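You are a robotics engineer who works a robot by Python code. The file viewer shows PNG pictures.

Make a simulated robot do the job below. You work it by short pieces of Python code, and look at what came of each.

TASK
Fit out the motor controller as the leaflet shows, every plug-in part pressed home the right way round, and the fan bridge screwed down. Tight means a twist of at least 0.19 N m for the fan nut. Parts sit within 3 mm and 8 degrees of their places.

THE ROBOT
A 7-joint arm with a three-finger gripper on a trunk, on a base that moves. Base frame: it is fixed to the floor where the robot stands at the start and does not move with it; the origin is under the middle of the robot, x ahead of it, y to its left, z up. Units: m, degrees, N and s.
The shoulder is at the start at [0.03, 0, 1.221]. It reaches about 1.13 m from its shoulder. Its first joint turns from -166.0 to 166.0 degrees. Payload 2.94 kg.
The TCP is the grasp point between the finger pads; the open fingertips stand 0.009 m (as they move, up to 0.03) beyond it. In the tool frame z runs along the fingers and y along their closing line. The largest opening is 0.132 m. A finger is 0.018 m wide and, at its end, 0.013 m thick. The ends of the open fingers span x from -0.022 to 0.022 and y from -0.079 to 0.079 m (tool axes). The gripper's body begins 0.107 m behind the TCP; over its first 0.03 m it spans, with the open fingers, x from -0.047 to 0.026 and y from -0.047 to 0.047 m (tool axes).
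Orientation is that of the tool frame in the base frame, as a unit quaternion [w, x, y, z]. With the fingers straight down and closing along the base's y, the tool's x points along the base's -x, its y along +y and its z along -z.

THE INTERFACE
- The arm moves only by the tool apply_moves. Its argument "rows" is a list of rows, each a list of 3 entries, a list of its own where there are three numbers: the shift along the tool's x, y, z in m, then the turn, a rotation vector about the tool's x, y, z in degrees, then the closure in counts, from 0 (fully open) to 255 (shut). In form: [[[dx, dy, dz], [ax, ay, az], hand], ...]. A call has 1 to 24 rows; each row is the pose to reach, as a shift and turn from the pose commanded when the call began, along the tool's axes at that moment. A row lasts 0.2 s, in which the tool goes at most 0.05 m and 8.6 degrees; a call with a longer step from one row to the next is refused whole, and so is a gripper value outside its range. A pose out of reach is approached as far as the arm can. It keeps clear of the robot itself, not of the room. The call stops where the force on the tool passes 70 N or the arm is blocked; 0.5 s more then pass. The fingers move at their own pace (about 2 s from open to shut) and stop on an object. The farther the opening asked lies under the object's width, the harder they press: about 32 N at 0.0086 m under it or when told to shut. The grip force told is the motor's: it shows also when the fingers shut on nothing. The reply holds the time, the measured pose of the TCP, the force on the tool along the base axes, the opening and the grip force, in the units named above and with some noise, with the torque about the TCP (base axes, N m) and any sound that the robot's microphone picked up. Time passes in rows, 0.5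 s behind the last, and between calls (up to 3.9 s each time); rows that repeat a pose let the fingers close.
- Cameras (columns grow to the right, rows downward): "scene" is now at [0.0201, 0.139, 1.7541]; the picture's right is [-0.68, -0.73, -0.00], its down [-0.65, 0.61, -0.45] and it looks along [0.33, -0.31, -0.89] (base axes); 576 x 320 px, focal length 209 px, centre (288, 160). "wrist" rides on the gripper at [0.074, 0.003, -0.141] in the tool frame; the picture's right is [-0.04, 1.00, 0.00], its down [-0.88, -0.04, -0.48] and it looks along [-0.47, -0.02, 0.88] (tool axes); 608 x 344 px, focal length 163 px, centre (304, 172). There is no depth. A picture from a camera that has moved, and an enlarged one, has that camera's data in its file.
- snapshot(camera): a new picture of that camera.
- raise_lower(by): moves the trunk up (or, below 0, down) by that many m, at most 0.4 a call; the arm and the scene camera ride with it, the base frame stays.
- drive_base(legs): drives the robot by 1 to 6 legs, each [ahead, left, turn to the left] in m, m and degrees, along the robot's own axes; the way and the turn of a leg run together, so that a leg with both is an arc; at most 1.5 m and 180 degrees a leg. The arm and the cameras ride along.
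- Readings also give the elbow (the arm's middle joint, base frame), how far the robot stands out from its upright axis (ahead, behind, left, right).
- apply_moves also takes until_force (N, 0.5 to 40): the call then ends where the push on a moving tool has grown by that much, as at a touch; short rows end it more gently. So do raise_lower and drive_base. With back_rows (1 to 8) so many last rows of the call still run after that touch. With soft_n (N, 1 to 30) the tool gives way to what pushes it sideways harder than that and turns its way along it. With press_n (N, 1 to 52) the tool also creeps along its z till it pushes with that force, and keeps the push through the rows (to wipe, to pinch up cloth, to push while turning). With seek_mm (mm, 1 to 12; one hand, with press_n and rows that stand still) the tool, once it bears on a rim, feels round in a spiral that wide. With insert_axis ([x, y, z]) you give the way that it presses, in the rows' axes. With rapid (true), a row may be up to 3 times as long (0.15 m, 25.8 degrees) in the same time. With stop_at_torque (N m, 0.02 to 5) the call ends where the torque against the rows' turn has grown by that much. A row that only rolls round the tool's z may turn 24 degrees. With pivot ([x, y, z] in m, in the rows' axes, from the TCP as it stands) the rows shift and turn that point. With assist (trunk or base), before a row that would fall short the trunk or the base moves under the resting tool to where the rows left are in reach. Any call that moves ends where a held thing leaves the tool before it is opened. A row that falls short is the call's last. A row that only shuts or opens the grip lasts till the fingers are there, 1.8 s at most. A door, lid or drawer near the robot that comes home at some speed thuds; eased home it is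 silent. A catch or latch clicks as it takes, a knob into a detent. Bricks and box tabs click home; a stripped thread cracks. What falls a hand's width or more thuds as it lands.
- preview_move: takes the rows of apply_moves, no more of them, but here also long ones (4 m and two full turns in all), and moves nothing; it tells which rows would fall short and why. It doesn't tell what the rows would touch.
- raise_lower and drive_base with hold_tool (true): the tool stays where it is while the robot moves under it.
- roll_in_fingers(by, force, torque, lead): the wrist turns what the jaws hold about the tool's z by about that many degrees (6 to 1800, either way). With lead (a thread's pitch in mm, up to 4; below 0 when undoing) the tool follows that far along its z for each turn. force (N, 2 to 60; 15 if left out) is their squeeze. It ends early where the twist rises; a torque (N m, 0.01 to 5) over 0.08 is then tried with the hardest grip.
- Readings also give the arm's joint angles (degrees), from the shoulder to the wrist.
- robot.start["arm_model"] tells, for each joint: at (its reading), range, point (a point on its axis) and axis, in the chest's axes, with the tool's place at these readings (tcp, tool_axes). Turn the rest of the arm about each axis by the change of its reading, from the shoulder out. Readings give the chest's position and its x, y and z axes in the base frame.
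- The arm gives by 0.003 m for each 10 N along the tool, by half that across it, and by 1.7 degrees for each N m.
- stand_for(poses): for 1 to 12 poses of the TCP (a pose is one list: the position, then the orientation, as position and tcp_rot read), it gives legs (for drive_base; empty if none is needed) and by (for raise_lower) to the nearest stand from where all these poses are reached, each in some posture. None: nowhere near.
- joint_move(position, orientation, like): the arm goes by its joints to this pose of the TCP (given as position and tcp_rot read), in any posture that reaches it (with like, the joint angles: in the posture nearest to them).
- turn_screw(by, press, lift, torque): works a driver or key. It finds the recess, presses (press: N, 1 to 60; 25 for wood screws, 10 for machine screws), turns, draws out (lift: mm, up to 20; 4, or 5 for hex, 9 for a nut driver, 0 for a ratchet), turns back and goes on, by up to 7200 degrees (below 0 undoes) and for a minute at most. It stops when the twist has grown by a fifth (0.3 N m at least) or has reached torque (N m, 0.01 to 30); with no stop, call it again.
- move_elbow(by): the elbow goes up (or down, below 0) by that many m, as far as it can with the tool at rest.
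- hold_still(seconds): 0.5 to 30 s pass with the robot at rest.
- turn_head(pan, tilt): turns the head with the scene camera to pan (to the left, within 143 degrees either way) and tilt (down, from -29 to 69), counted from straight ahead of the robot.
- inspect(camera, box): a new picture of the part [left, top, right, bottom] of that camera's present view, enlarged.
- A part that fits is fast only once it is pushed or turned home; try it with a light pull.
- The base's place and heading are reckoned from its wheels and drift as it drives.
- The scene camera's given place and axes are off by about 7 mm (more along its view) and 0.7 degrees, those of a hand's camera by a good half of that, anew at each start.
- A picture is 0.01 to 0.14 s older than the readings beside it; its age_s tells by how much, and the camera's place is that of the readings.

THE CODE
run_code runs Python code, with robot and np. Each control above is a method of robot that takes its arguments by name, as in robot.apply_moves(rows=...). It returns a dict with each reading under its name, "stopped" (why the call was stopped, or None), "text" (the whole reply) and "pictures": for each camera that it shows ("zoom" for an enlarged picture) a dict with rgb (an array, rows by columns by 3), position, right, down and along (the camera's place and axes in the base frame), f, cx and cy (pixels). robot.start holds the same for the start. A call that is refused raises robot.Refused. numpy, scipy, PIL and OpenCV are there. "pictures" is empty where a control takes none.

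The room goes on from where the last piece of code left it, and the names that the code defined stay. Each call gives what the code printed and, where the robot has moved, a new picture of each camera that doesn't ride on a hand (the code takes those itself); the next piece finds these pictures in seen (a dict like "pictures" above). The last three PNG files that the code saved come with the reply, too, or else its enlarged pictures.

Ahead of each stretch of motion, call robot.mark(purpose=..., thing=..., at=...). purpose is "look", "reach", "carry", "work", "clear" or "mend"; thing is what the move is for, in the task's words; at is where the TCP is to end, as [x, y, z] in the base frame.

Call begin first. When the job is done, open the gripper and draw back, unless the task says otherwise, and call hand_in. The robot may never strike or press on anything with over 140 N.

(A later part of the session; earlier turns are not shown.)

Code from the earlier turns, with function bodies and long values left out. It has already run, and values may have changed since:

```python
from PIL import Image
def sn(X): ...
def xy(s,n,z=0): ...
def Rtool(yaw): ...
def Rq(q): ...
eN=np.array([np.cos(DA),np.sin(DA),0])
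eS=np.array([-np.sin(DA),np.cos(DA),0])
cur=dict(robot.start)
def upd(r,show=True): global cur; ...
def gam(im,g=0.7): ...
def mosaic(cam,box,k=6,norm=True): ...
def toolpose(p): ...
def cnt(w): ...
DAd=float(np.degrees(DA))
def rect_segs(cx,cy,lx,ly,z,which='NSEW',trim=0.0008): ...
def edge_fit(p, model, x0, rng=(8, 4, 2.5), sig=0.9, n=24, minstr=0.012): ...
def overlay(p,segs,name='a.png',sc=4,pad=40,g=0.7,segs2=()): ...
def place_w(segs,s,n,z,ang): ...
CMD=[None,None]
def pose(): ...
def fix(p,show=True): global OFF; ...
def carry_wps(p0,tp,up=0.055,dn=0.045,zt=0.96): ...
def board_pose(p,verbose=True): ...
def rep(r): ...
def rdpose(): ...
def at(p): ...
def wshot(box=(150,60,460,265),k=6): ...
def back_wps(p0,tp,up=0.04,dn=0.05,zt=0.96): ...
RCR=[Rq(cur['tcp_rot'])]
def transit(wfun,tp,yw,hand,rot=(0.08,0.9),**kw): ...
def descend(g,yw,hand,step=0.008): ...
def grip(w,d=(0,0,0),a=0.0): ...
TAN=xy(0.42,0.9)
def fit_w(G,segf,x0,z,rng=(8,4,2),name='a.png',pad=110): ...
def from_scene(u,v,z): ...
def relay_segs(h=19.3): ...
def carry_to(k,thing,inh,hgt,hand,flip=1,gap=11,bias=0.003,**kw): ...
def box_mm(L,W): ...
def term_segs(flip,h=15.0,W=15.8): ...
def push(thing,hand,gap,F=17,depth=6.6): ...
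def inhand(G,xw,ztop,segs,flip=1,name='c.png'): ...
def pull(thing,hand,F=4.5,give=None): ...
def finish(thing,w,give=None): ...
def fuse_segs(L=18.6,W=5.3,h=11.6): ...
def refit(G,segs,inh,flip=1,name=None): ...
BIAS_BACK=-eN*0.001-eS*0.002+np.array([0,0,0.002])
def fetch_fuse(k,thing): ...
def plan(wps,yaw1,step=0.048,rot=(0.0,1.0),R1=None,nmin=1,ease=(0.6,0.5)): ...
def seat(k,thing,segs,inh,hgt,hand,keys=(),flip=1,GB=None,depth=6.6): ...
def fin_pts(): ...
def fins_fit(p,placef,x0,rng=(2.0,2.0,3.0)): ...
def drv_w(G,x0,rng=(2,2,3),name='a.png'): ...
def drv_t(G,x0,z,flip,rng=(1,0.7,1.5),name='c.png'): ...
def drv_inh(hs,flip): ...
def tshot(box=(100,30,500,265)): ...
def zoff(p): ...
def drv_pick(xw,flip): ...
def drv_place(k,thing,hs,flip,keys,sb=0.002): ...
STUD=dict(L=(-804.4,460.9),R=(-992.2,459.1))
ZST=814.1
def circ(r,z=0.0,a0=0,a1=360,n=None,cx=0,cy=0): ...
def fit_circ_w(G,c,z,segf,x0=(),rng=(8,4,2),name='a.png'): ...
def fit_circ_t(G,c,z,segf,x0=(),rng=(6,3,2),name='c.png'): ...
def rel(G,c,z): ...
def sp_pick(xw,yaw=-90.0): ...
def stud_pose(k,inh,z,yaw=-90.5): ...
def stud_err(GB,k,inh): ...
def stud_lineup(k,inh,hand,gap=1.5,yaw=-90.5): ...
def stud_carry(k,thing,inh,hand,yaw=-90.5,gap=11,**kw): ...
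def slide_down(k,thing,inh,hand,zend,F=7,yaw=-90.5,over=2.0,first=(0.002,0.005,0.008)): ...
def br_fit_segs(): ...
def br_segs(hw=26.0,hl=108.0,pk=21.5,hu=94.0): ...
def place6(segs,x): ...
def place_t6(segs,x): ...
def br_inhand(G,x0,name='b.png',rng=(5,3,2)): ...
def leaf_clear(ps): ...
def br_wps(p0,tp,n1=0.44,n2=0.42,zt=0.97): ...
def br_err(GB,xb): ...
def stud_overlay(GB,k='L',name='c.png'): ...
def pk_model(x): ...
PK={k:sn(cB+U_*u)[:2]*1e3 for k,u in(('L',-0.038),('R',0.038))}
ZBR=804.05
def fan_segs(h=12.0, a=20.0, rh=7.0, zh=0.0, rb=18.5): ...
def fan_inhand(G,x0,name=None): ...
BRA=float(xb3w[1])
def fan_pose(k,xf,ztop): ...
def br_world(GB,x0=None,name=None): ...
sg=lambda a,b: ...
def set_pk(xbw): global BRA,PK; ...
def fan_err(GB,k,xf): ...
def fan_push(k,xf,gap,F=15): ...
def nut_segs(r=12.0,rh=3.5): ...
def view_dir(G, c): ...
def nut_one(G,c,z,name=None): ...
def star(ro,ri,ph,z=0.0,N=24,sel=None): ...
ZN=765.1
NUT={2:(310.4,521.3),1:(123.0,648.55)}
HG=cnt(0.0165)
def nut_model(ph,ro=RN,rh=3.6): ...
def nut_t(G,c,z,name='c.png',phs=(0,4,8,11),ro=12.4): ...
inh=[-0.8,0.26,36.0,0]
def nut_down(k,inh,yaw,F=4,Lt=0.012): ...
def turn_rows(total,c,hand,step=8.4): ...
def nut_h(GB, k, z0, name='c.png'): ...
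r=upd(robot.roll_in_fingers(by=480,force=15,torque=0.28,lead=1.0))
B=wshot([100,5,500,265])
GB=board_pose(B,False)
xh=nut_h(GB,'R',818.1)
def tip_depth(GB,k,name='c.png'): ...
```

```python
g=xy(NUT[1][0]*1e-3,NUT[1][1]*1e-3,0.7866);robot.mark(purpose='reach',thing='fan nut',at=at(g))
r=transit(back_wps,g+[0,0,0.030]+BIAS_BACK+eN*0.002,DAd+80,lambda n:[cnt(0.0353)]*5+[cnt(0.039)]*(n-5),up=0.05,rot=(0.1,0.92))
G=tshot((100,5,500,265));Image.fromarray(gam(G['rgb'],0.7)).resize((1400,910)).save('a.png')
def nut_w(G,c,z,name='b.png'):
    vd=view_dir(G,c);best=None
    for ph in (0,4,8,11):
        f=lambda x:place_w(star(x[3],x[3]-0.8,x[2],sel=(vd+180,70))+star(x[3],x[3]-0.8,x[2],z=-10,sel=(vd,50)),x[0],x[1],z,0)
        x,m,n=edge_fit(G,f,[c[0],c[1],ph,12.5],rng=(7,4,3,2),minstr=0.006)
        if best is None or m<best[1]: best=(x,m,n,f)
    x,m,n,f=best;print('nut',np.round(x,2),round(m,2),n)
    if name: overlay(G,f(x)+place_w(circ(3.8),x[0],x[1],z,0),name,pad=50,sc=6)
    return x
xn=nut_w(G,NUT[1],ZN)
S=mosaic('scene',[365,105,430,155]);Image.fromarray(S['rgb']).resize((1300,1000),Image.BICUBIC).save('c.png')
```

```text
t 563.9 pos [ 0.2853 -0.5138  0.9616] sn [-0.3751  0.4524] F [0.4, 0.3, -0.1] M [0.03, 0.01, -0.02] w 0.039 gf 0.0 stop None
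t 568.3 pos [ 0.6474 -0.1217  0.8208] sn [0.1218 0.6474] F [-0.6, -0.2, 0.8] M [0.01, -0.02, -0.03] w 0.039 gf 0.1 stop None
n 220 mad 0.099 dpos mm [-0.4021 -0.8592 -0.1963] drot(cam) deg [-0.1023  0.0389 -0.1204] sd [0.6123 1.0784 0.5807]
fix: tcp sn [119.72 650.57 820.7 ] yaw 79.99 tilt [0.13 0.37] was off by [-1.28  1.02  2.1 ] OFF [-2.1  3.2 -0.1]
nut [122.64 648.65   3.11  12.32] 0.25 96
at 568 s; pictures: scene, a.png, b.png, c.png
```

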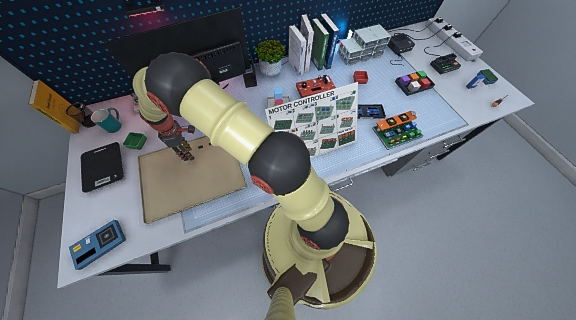

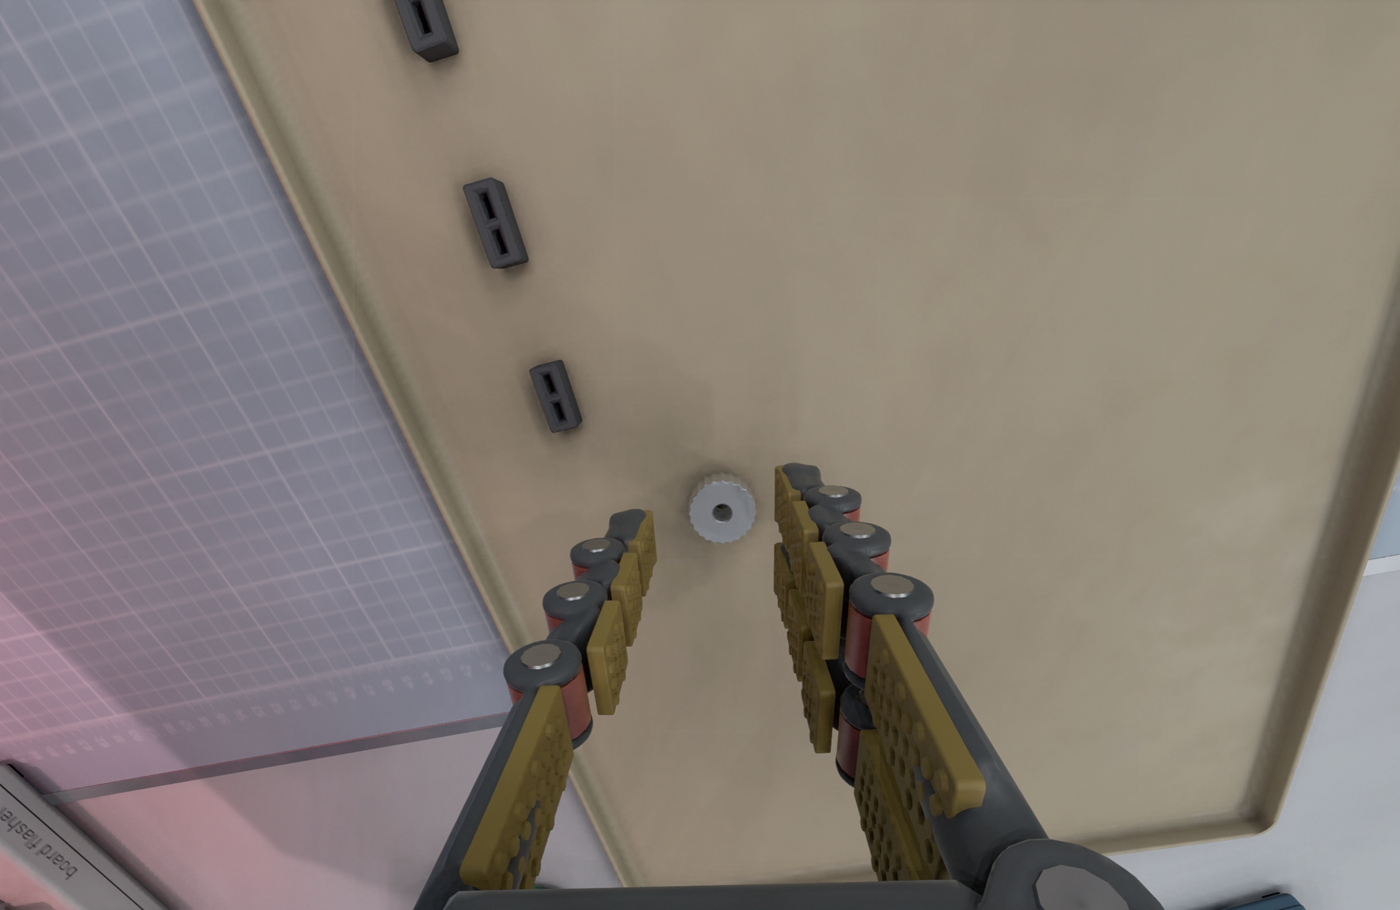

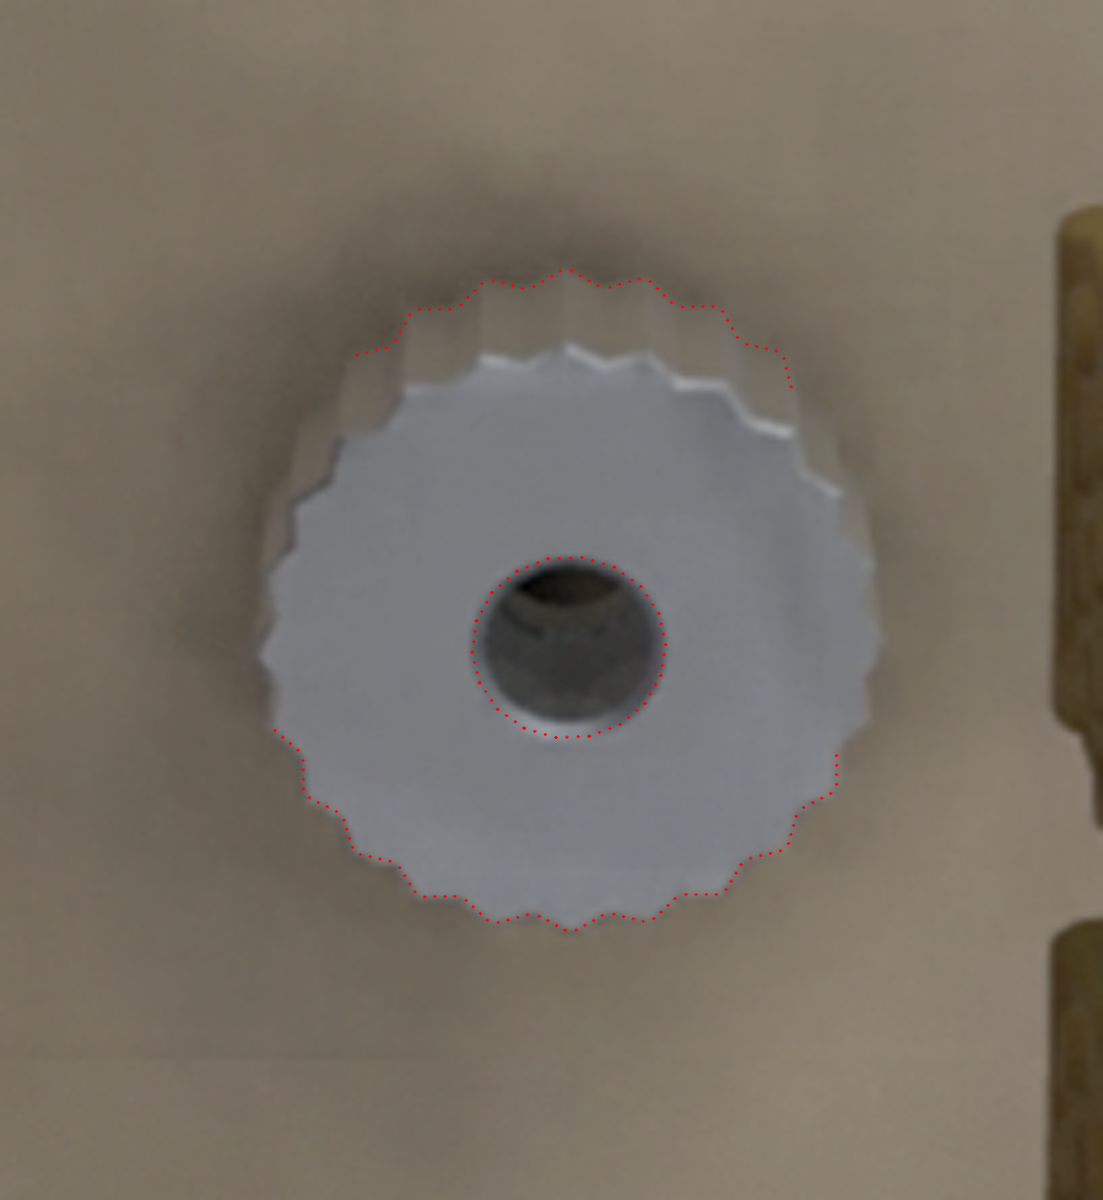

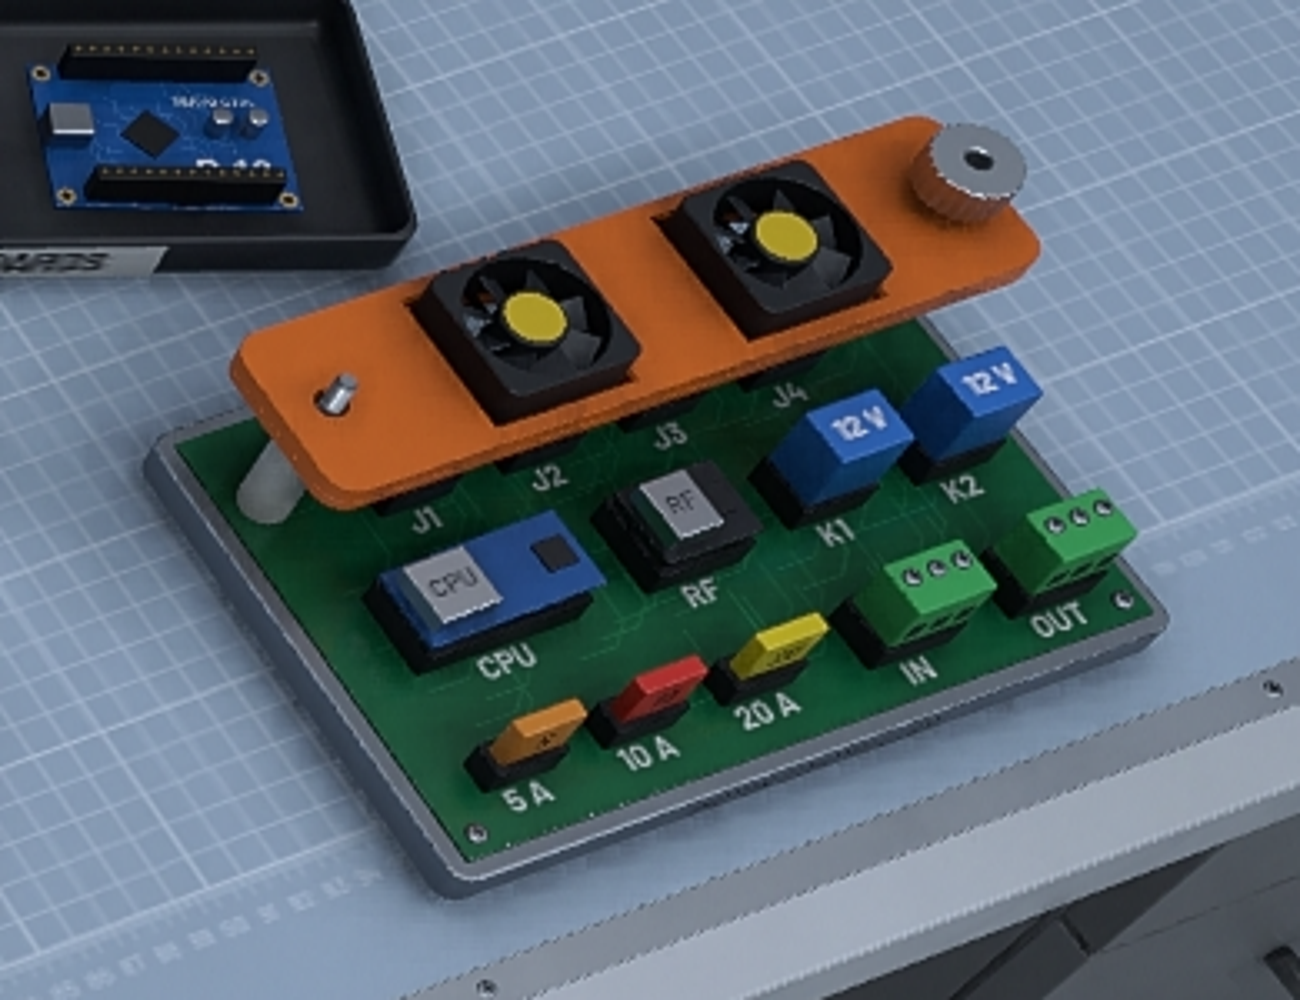

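```python
yw=DAd+80;Rn=Rtool(yw)
g=xy(xn[0]*1e-3,xn[1]*1e-3,0.7868)-Rn[:,1]*0.0003
r=descend(g,yw,cnt(0.039),step=0.009)
G=tshot((100,5,500,265));q=rel(G,xn,ZN);print(q)
xt=nut_t(G,q,q[2],name='b.png')
d=np.array([xt[0],xt[1]-0.3,0]);d=np.clip(d,-1.5,1.5)*(np.linalg.norm(d)>0.4)
r=grip(0.0165,d)
G=tshot((100,5,500,265));GN1=G;q=rel(G,xn,ZN);print(q)
xt=nut_t(G,(0,0.3),q[2])
```

```text
t 569.5 pos [ 0.6456 -0.1175  0.7872] sn [0.125  0.6442] F [0.6, 0.5, -0.5] M [0.04, 0.0, 0.05] w 0.039 gf 0.1 stop None
n 156 mad 0.099 dpos mm [-0.6897 -0.6592 -1.0264] drot(cam) deg [-0.1805 -0.1215 -0.0539] sd [0.5576 1.2464 0.6766]
fix: tcp sn [123.59 648.58 785.83] yaw 80.01 tilt [-0.05 -0.14] was off by [ 1.   -0.37 -0.97] OFF [-1.5  4.4 -1.4]
[ 0.8939 -0.2826 20.7346]
nut in tool [ 0.86 -0.2  -1.58 12.43  9.8 ] z 20.73 0.14 90
t 570.3 pos [ 0.6466 -0.1173  0.7868] sn [0.1256 0.645 ] F [0.5, -0.2, 0.3] M [-0.02, 0.0, 0.01] w 0.0237 gf 9.8 stop None
  >> mean force: [-0.06, -0.53, -0.16]
n 165 mad 0.116 dpos mm [ 0.0082 -0.9026 -0.66  ] drot(cam) deg [-0.1338 -0.1582 -0.0729] sd [0.6721 1.5173 0.7954]
fix: tcp sn [122.51 649.15 785.62] yaw 80.01 tilt [-0.1  -0.11] was off by [-0.15  0.23 -0.22] OFF [-3.1  4.1 -1.2]
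[-0.0893  0.485  20.5166]
nut in tool [ 0.08  0.23 14.05 12.47  9.71] z 20.52 0.13 90
at 570 s; pictures: scene, b.png, c.png
```

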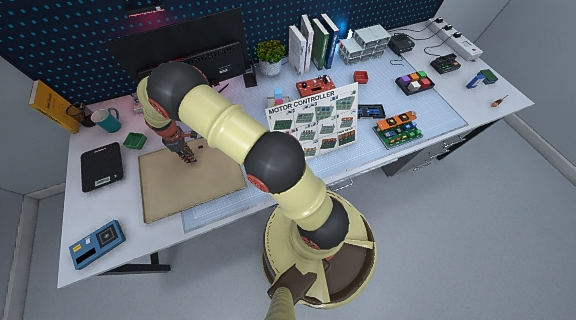

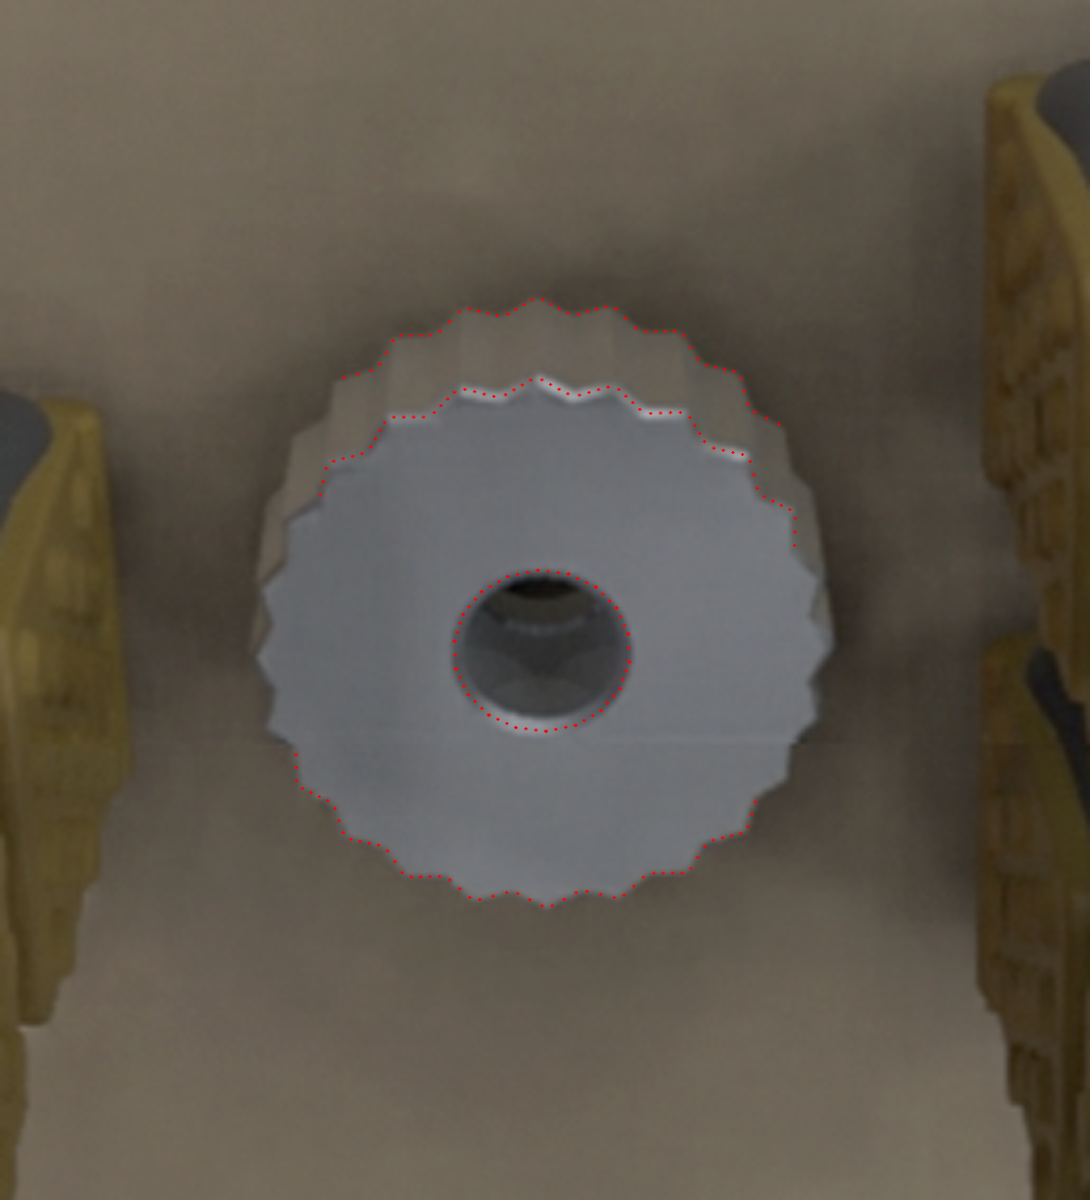

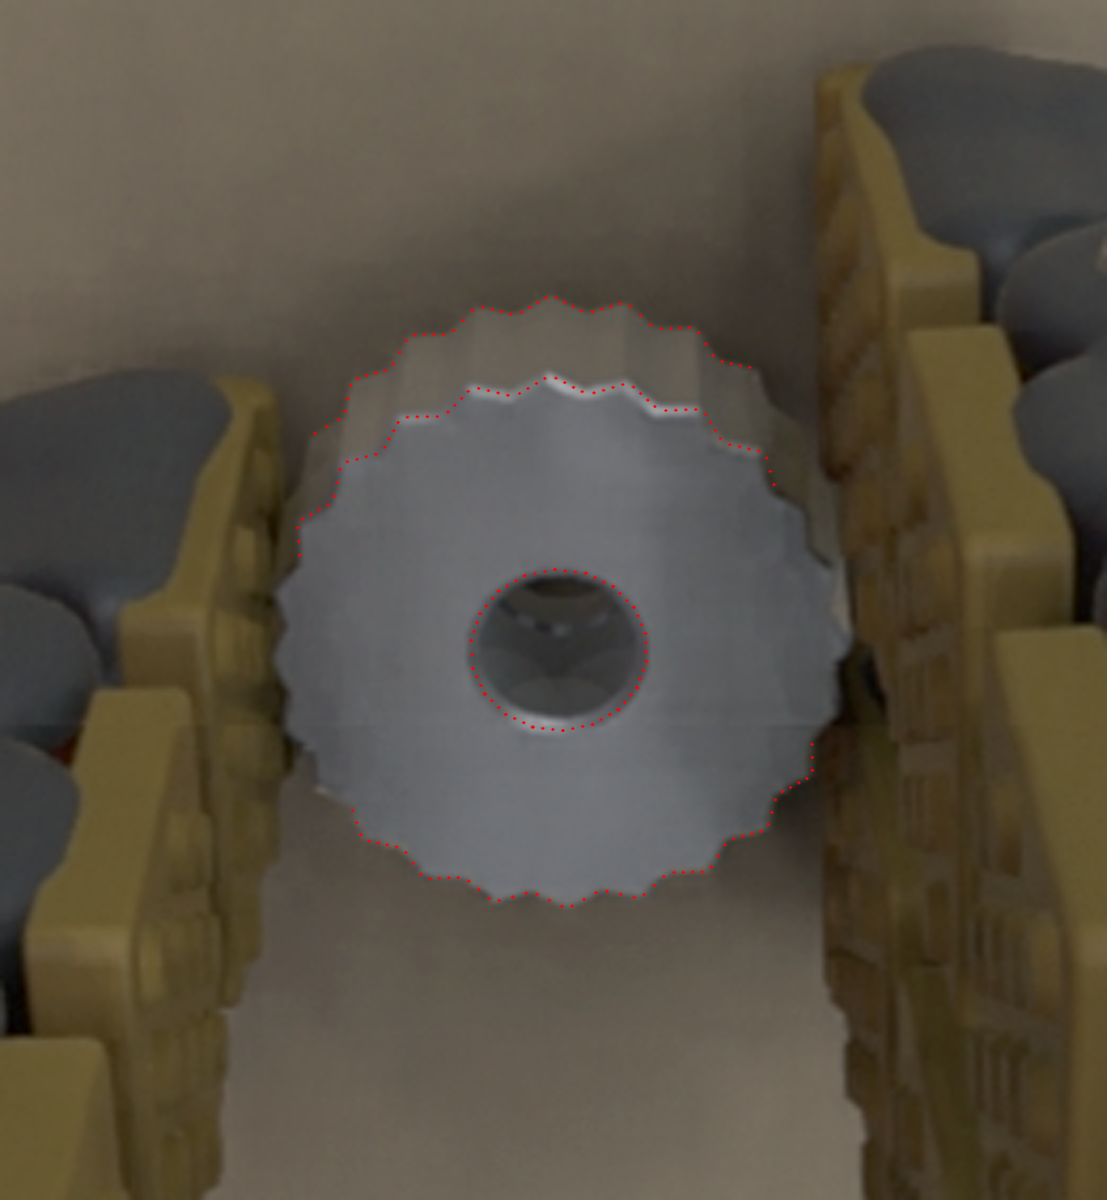

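```python
inh=[-0.05,0.23,34.8,0];YN=96.0
tp,yw=stud_pose('L',inh,ZST+9,YN);robot.mark(purpose='carry',thing='fan nut',at=at(stud_pose('L',inh,ZST-5,YN)[0]))
r=transit(carry_wps,tp+eS*0.001-eN*0.001,yw,HG,up=0.06,dn=0.05);print(r['text'].split('\n')[6:9])
B=wshot([100,5,500,265]);GB=board_pose(B,False);fix(GB)
Image.fromarray(gam(GB['rgb'],0.7)).resize((1400,910)).save('a.png')
xt=nut_t(GB,xt[:2],20.8,phs=(xt[2],),name='b.png');e=stud_err(GB,'L',inh)
if abs(xt[0]-inh[0])<0.5 and abs(xt[1]-inh[1])<0.5 and e[2]>5:
    tp,yw=stud_pose('L',inh,ZST+1.8,YN);d=tp-pose()[0];comp=TAN*0.0003 if d@TAN>0.0003 else 0*TAN
    descend(tp+comp,yw,HG,step=0.005)
    B=wshot([100,5,500,265]);GB=board_pose(B,False);fix(GB)
    xt=nut_t(GB,xt[:2],20.8,phs=(xt[2],));e=stud_err(GB,'L',inh)
```

```text
t 573.7 pos [ 0.3046 -0.4569  0.9593] sn [-0.315   0.4498] F [0.2, -0.5, -0.5] M [-0.01, -0.01, -0.03] w 0.0237 gf 21.7 stop None
t 577.3 pos [ 0.1369 -0.9141  0.8581] sn [-0.8019  0.4596] F [0.0, 0.1, 0.0] M [0.02, 0.01, -0.01] w 0.0237 gf 21.1 stop None
['finger_force: 21.1', 'joint angles: [78.7, 31.7, 28.1, 75.1, 0.3, 44.8, -153.4]', 'elbow: [0.071, -0.5939, 1.3912]']
fix: tcp sn [-803.31  458.38  856.85] yaw 95.84 tilt [0.04 0.14] was off by [ 0.06 -1.71 -1.05] OFF [-1.4 -1.2 -1.2]
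nut in tool [ 0.02  0.3  14.3  12.56  9.51] z 20.8 0.23 90
err s,n,gap [ 1.09 -2.62  7.95]
t 578.0 pos [ 0.1394 -0.9154  0.8509] sn [-0.8022  0.4624] F [0.5, 0.7, 0.5] M [0.01, 0.0, -0.01] w 0.0237 gf 21.4 stop None
fix: tcp sn [-803.76  461.93  850.91] yaw 96.37 tilt [0.12 0.03] was off by [0.49 0.57 0.21] OFF [-1.5 -0.5  0. ]
nut in tool [-0.03  0.3  14.33 12.52  9.78] z 20.8 0.24 90
err s,n,gap [0.69 0.86 2.01]
at 578 s; pictures: scene, a.png, b.png, c.png
```

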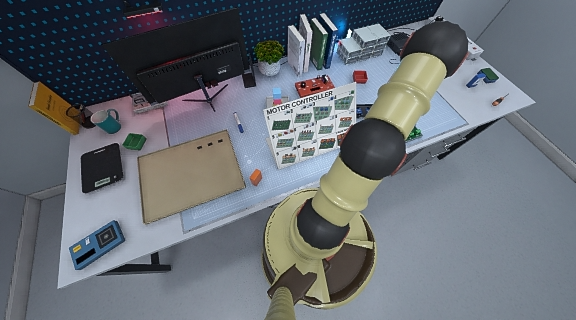

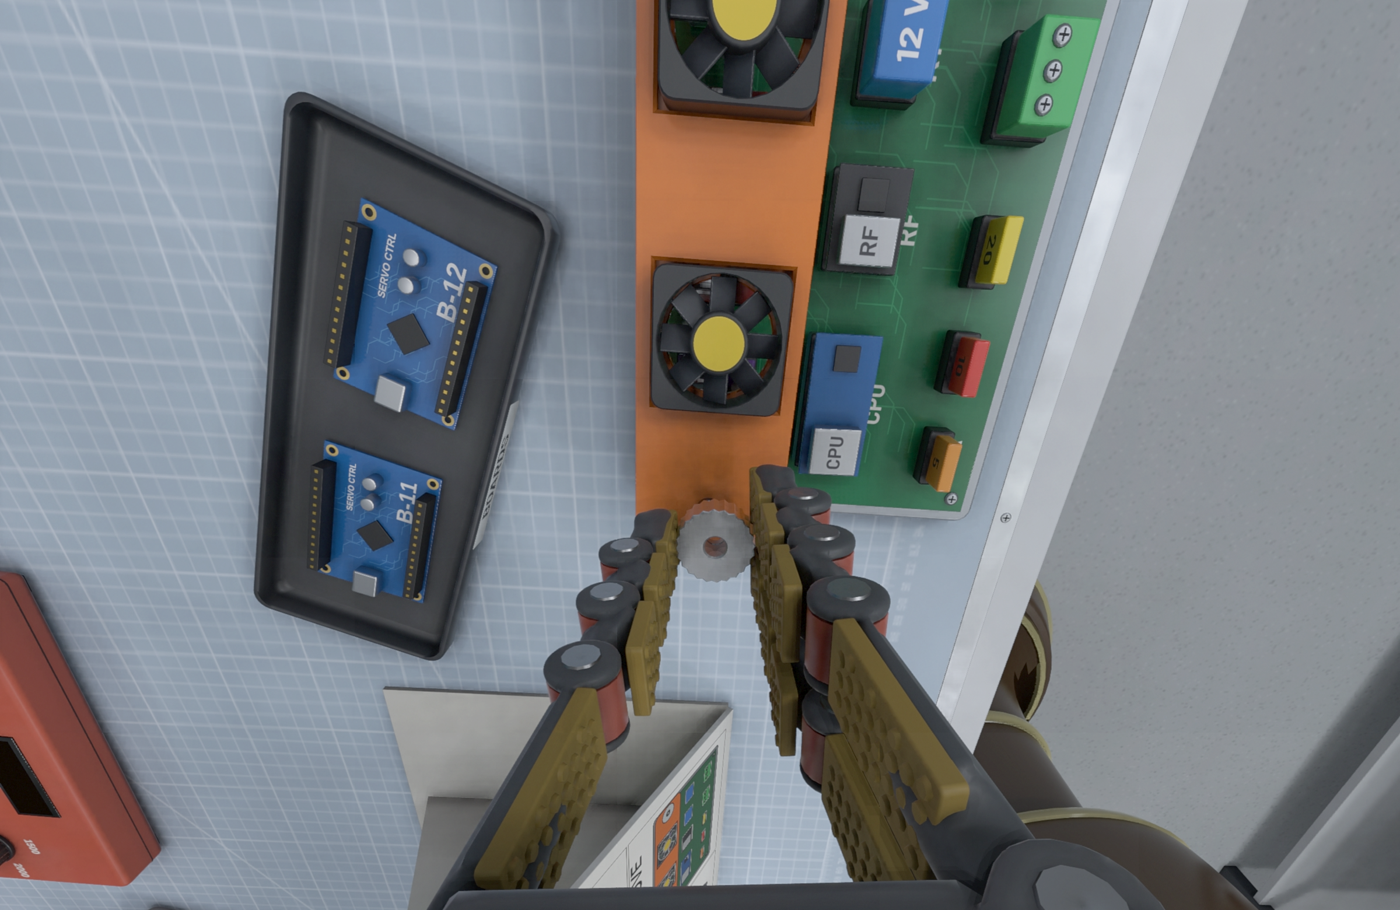

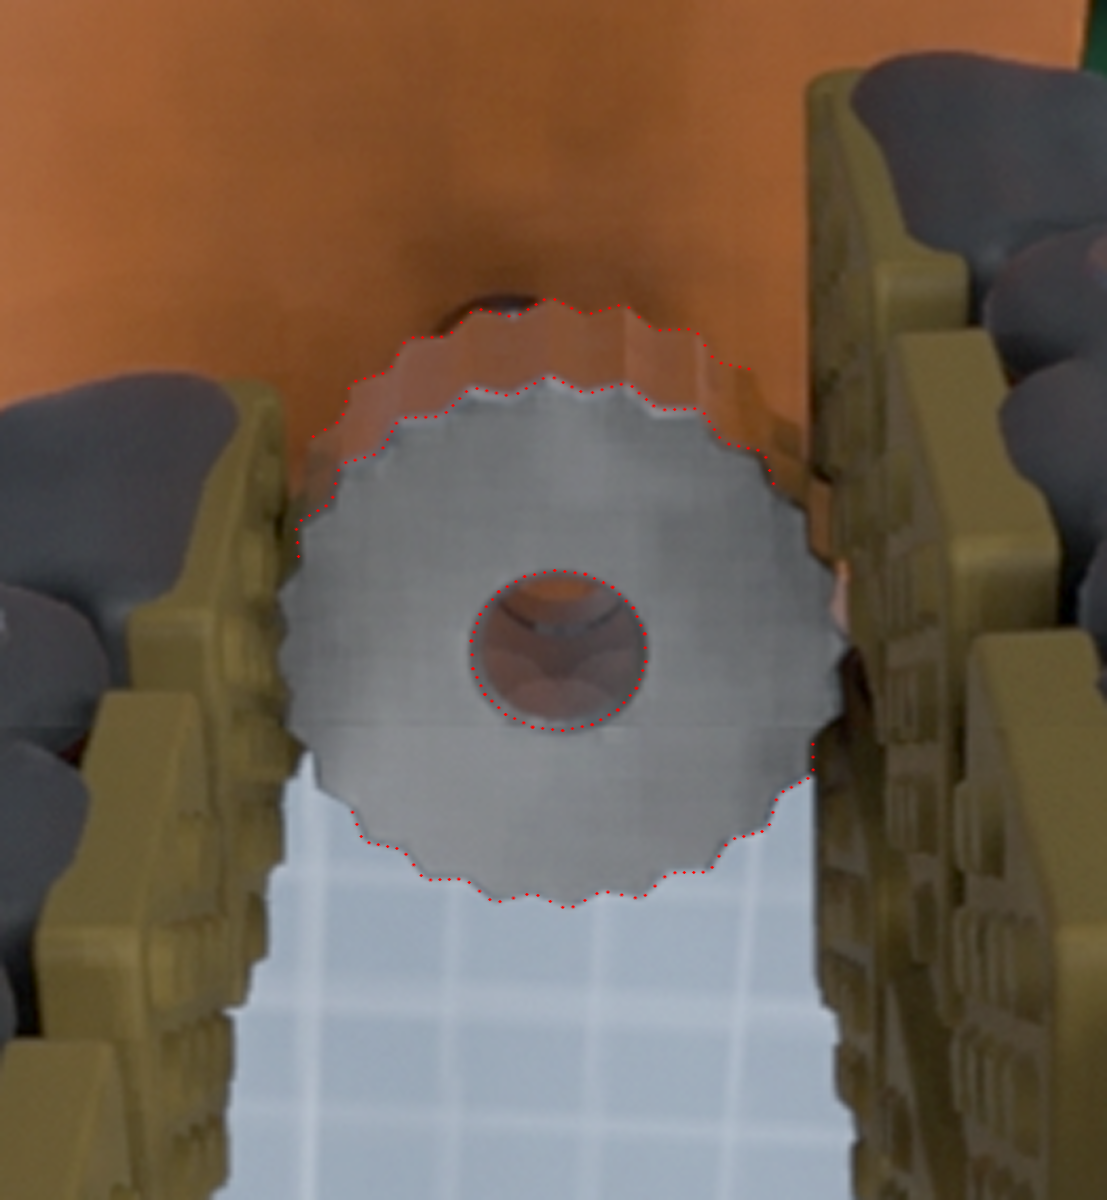

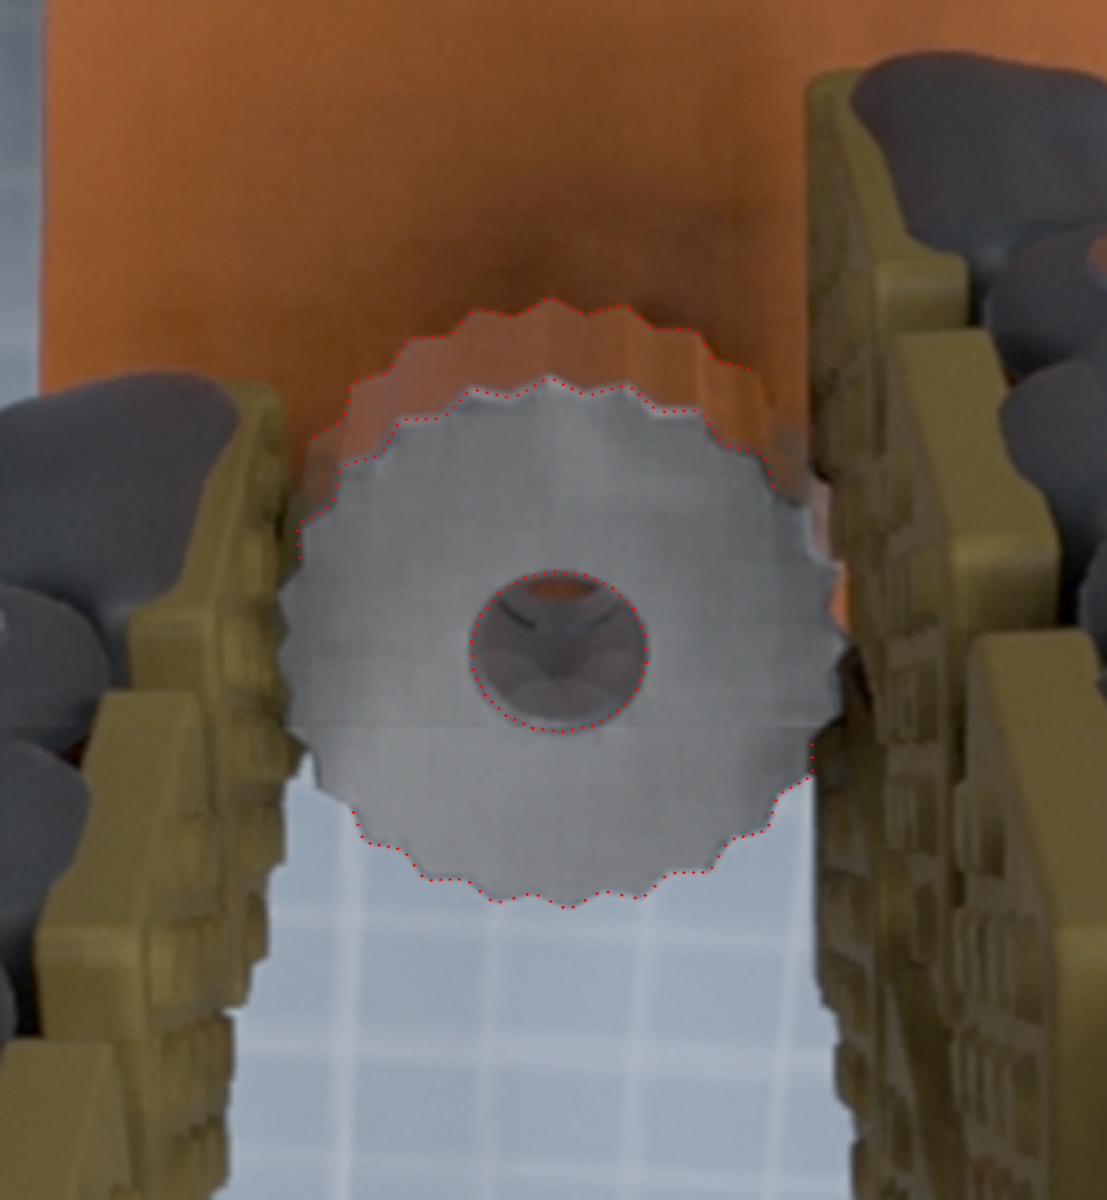

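```python
inh=[-0.03,0.3,34.8,0]
r=nut_down('L',inh,YN)
B=wshot([100,5,500,265]);GB=board_pose(B,False);print(sn(toolpose(GB)[0])*1e3,sn(pose()[0])*1e3)
xt=nut_t(GB,xt[:2],20.8,phs=(xt[2],),name='b.png');e=stud_err(GB,'L',inh)
if r['stopped'] and -6.5<e[2]<-4.2:
    robot.mark(purpose='work',thing='fan nut',at=at(stud_pose('L',inh,ZBR,25)[0]))
    r=upd(robot.apply_moves(rows=turn_rows(75,inh[:2],HG),press_n=4,stop_at_torque=0.15));rep(r)
    CMD[0]=rdpose()[0];RCR[0]=Rq(cur['tcp_rot']);CMD[1]=RCR[0].copy()
    B=wshot([100,5,500,265]);GB=board_pose(B,False);fix(GB)
    xt=nut_t(GB,xt[:2],20.8,phs=(xt[2],));e=stud_err(GB,'L',inh)
    Image.fromarray(gam(GB['rgb'],0.7)).resize((1400,910)).save('a.png')
```

```text
t 580.1 pos [ 0.1386 -0.9156  0.8443] sn [-0.8027  0.4617] F [-0.5, 0.6, 0.5] M [0.05, -0.02, 0.01] w 0.0237 gf 21.4 stop stopped in row 8: the force on the tool changed by as much as was asked; the commanded pose now lies on the row's line, as far along as the tool got
  >> stopped in row 8: the force on the tool changed by as much as was asked; the commanded pose now lies on the row's line, as far along as the tool got
[-804.363   461.1765  843.6294] [-803.3842  460.5617  844.1907]
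nut in tool [-0.03  0.32 14.65 12.53  9.61] z 20.8 0.23 90
err s,n,gap [ 0.1   0.06 -5.27]
t 582.5 pos [ 0.1384 -0.9158  0.844 ] sn [-0.803   0.4616] F [-1.8, 3.7, 4.6] M [0.03, -0.01, 0.01] w 0.0237 gf 21.1 stop None
fix: tcp sn [-804.74  461.08  843.39] yaw 20.82 tilt [ 0.04 -0.03] was off by [-1.1   0.63 -0.5 ] OFF [-1.8 -0.5 -0.6]
nut in tool [-0.02  0.36 14.93 12.54  9.57] z 20.8 0.23 90
err s,n,gap [-0.08  0.13 -5.51]
at 582 s; pictures: scene, b.png, c.png, a.png
```

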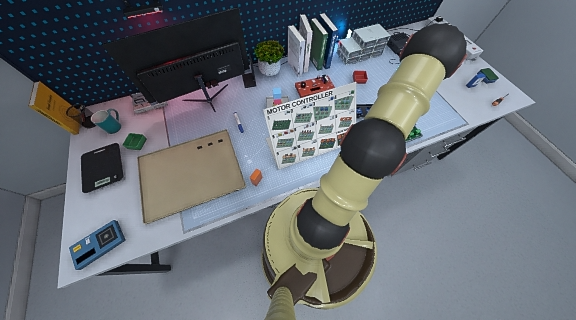

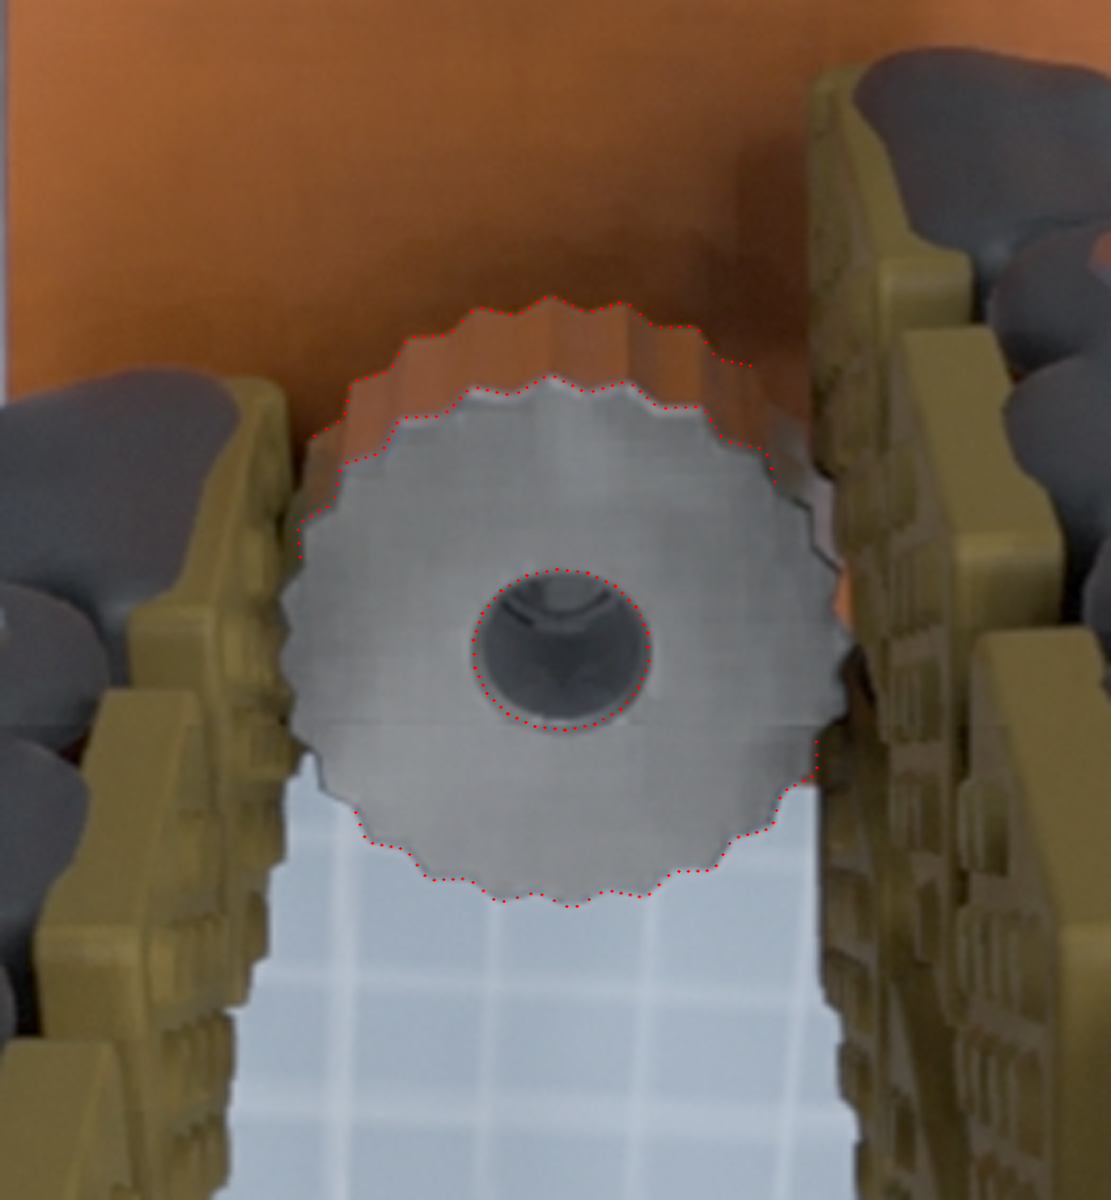

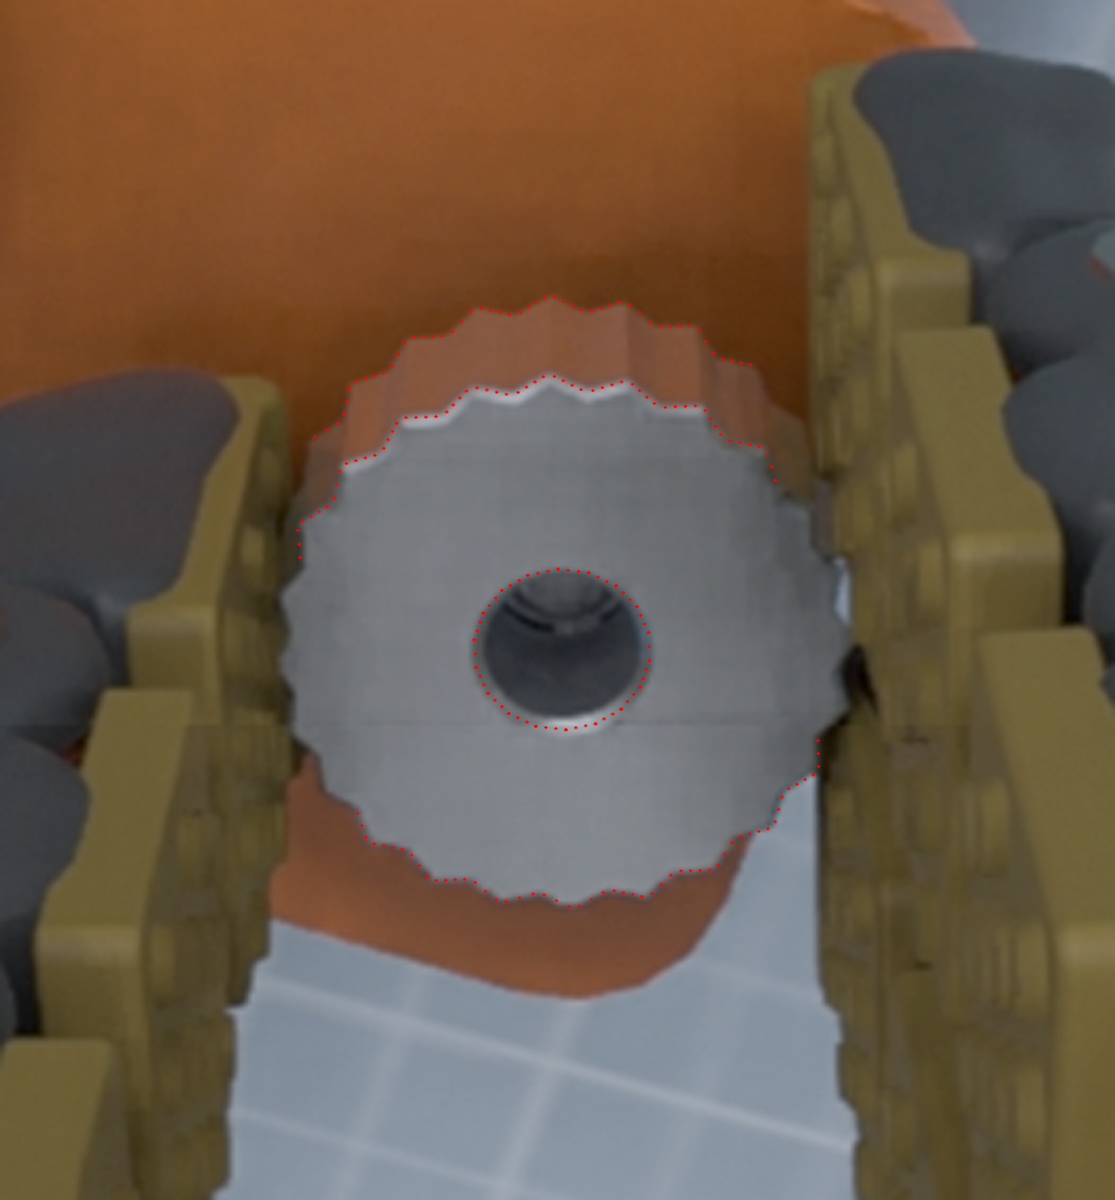

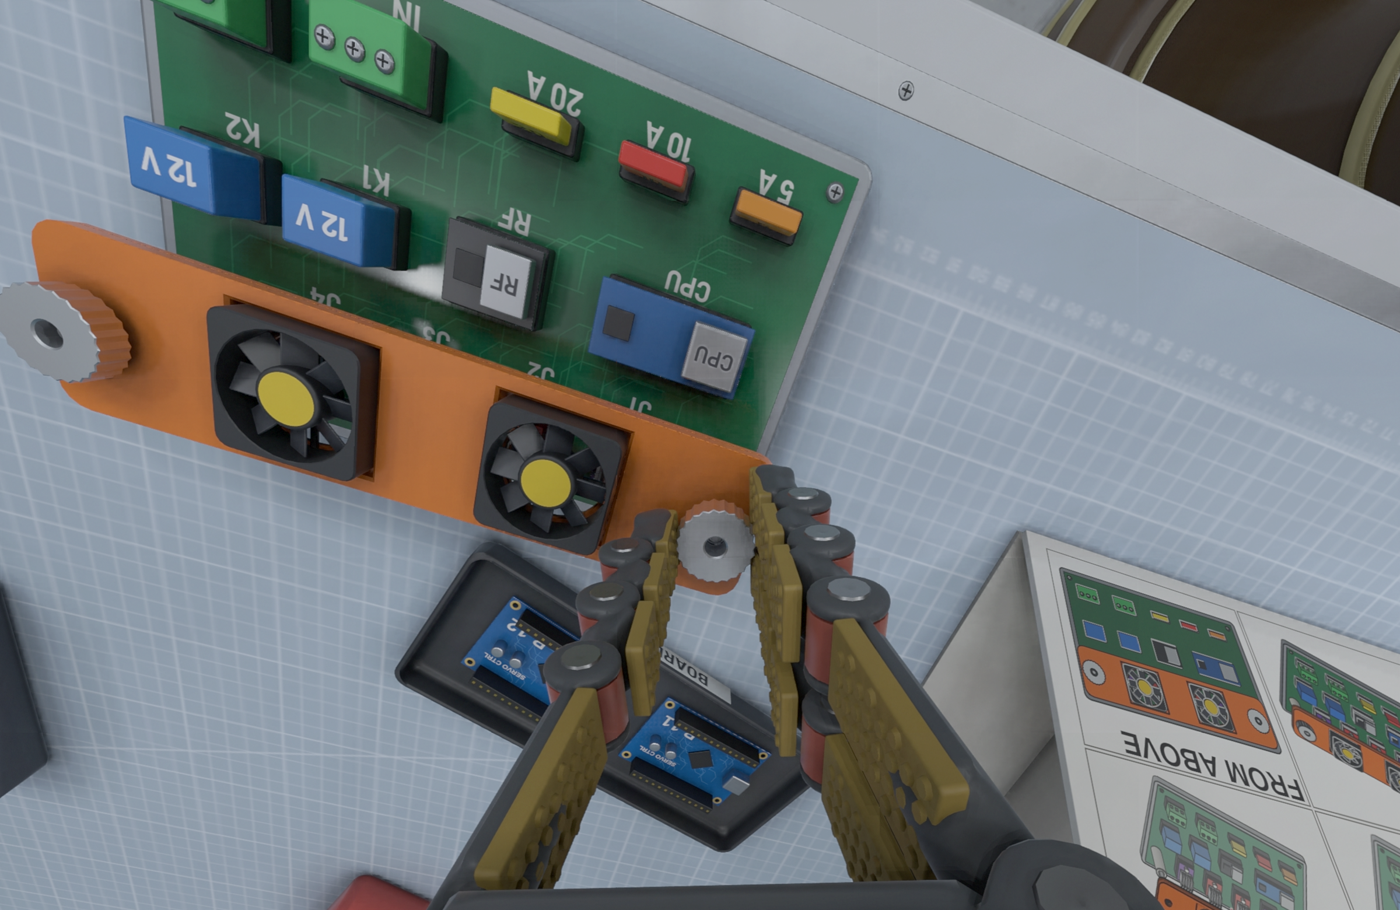

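```python
robot.mark(purpose='work',thing='fan nut',at=at(stud_pose('L',inh,ZBR,21)[0]))
r=upd(robot.roll_in_fingers(by=140,force=15,torque=0.28,lead=1.0));print(r['text'].split('\n')[-3:])
CMD[0]=rdpose()[0];RCR[0]=Rq(cur['tcp_rot']);CMD[1]=RCR[0].copy()
B=wshot([100,5,500,265]);GB=board_pose(B,False);fix(GB)
xh=nut_h(GB,'L',822.2)
```

```text
t 589.6 pos [ 0.138  -0.9168  0.8416] sn [-0.804   0.4616] F [0.9, -0.8, -0.1] M [0.01, 0.01, -0.01] w 0.0357 gf 0.1 stop None
['head pan, tilt: [-43.1, 62.9]', 'fingers rolled: 140.0', 'strokes: 2']
fix: tcp sn [-804.4   460.25  841.63] yaw -119.35 tilt [-0.37  0.19] was off by [ 0.31 -0.18  0.14] OFF [-0.4 -1.4  0. ]
nut top z 822.29  underside over bridge 4.24  phase 0.6 side -0.02 0.2 90
at 590 s; pictures: scene, c.png
```

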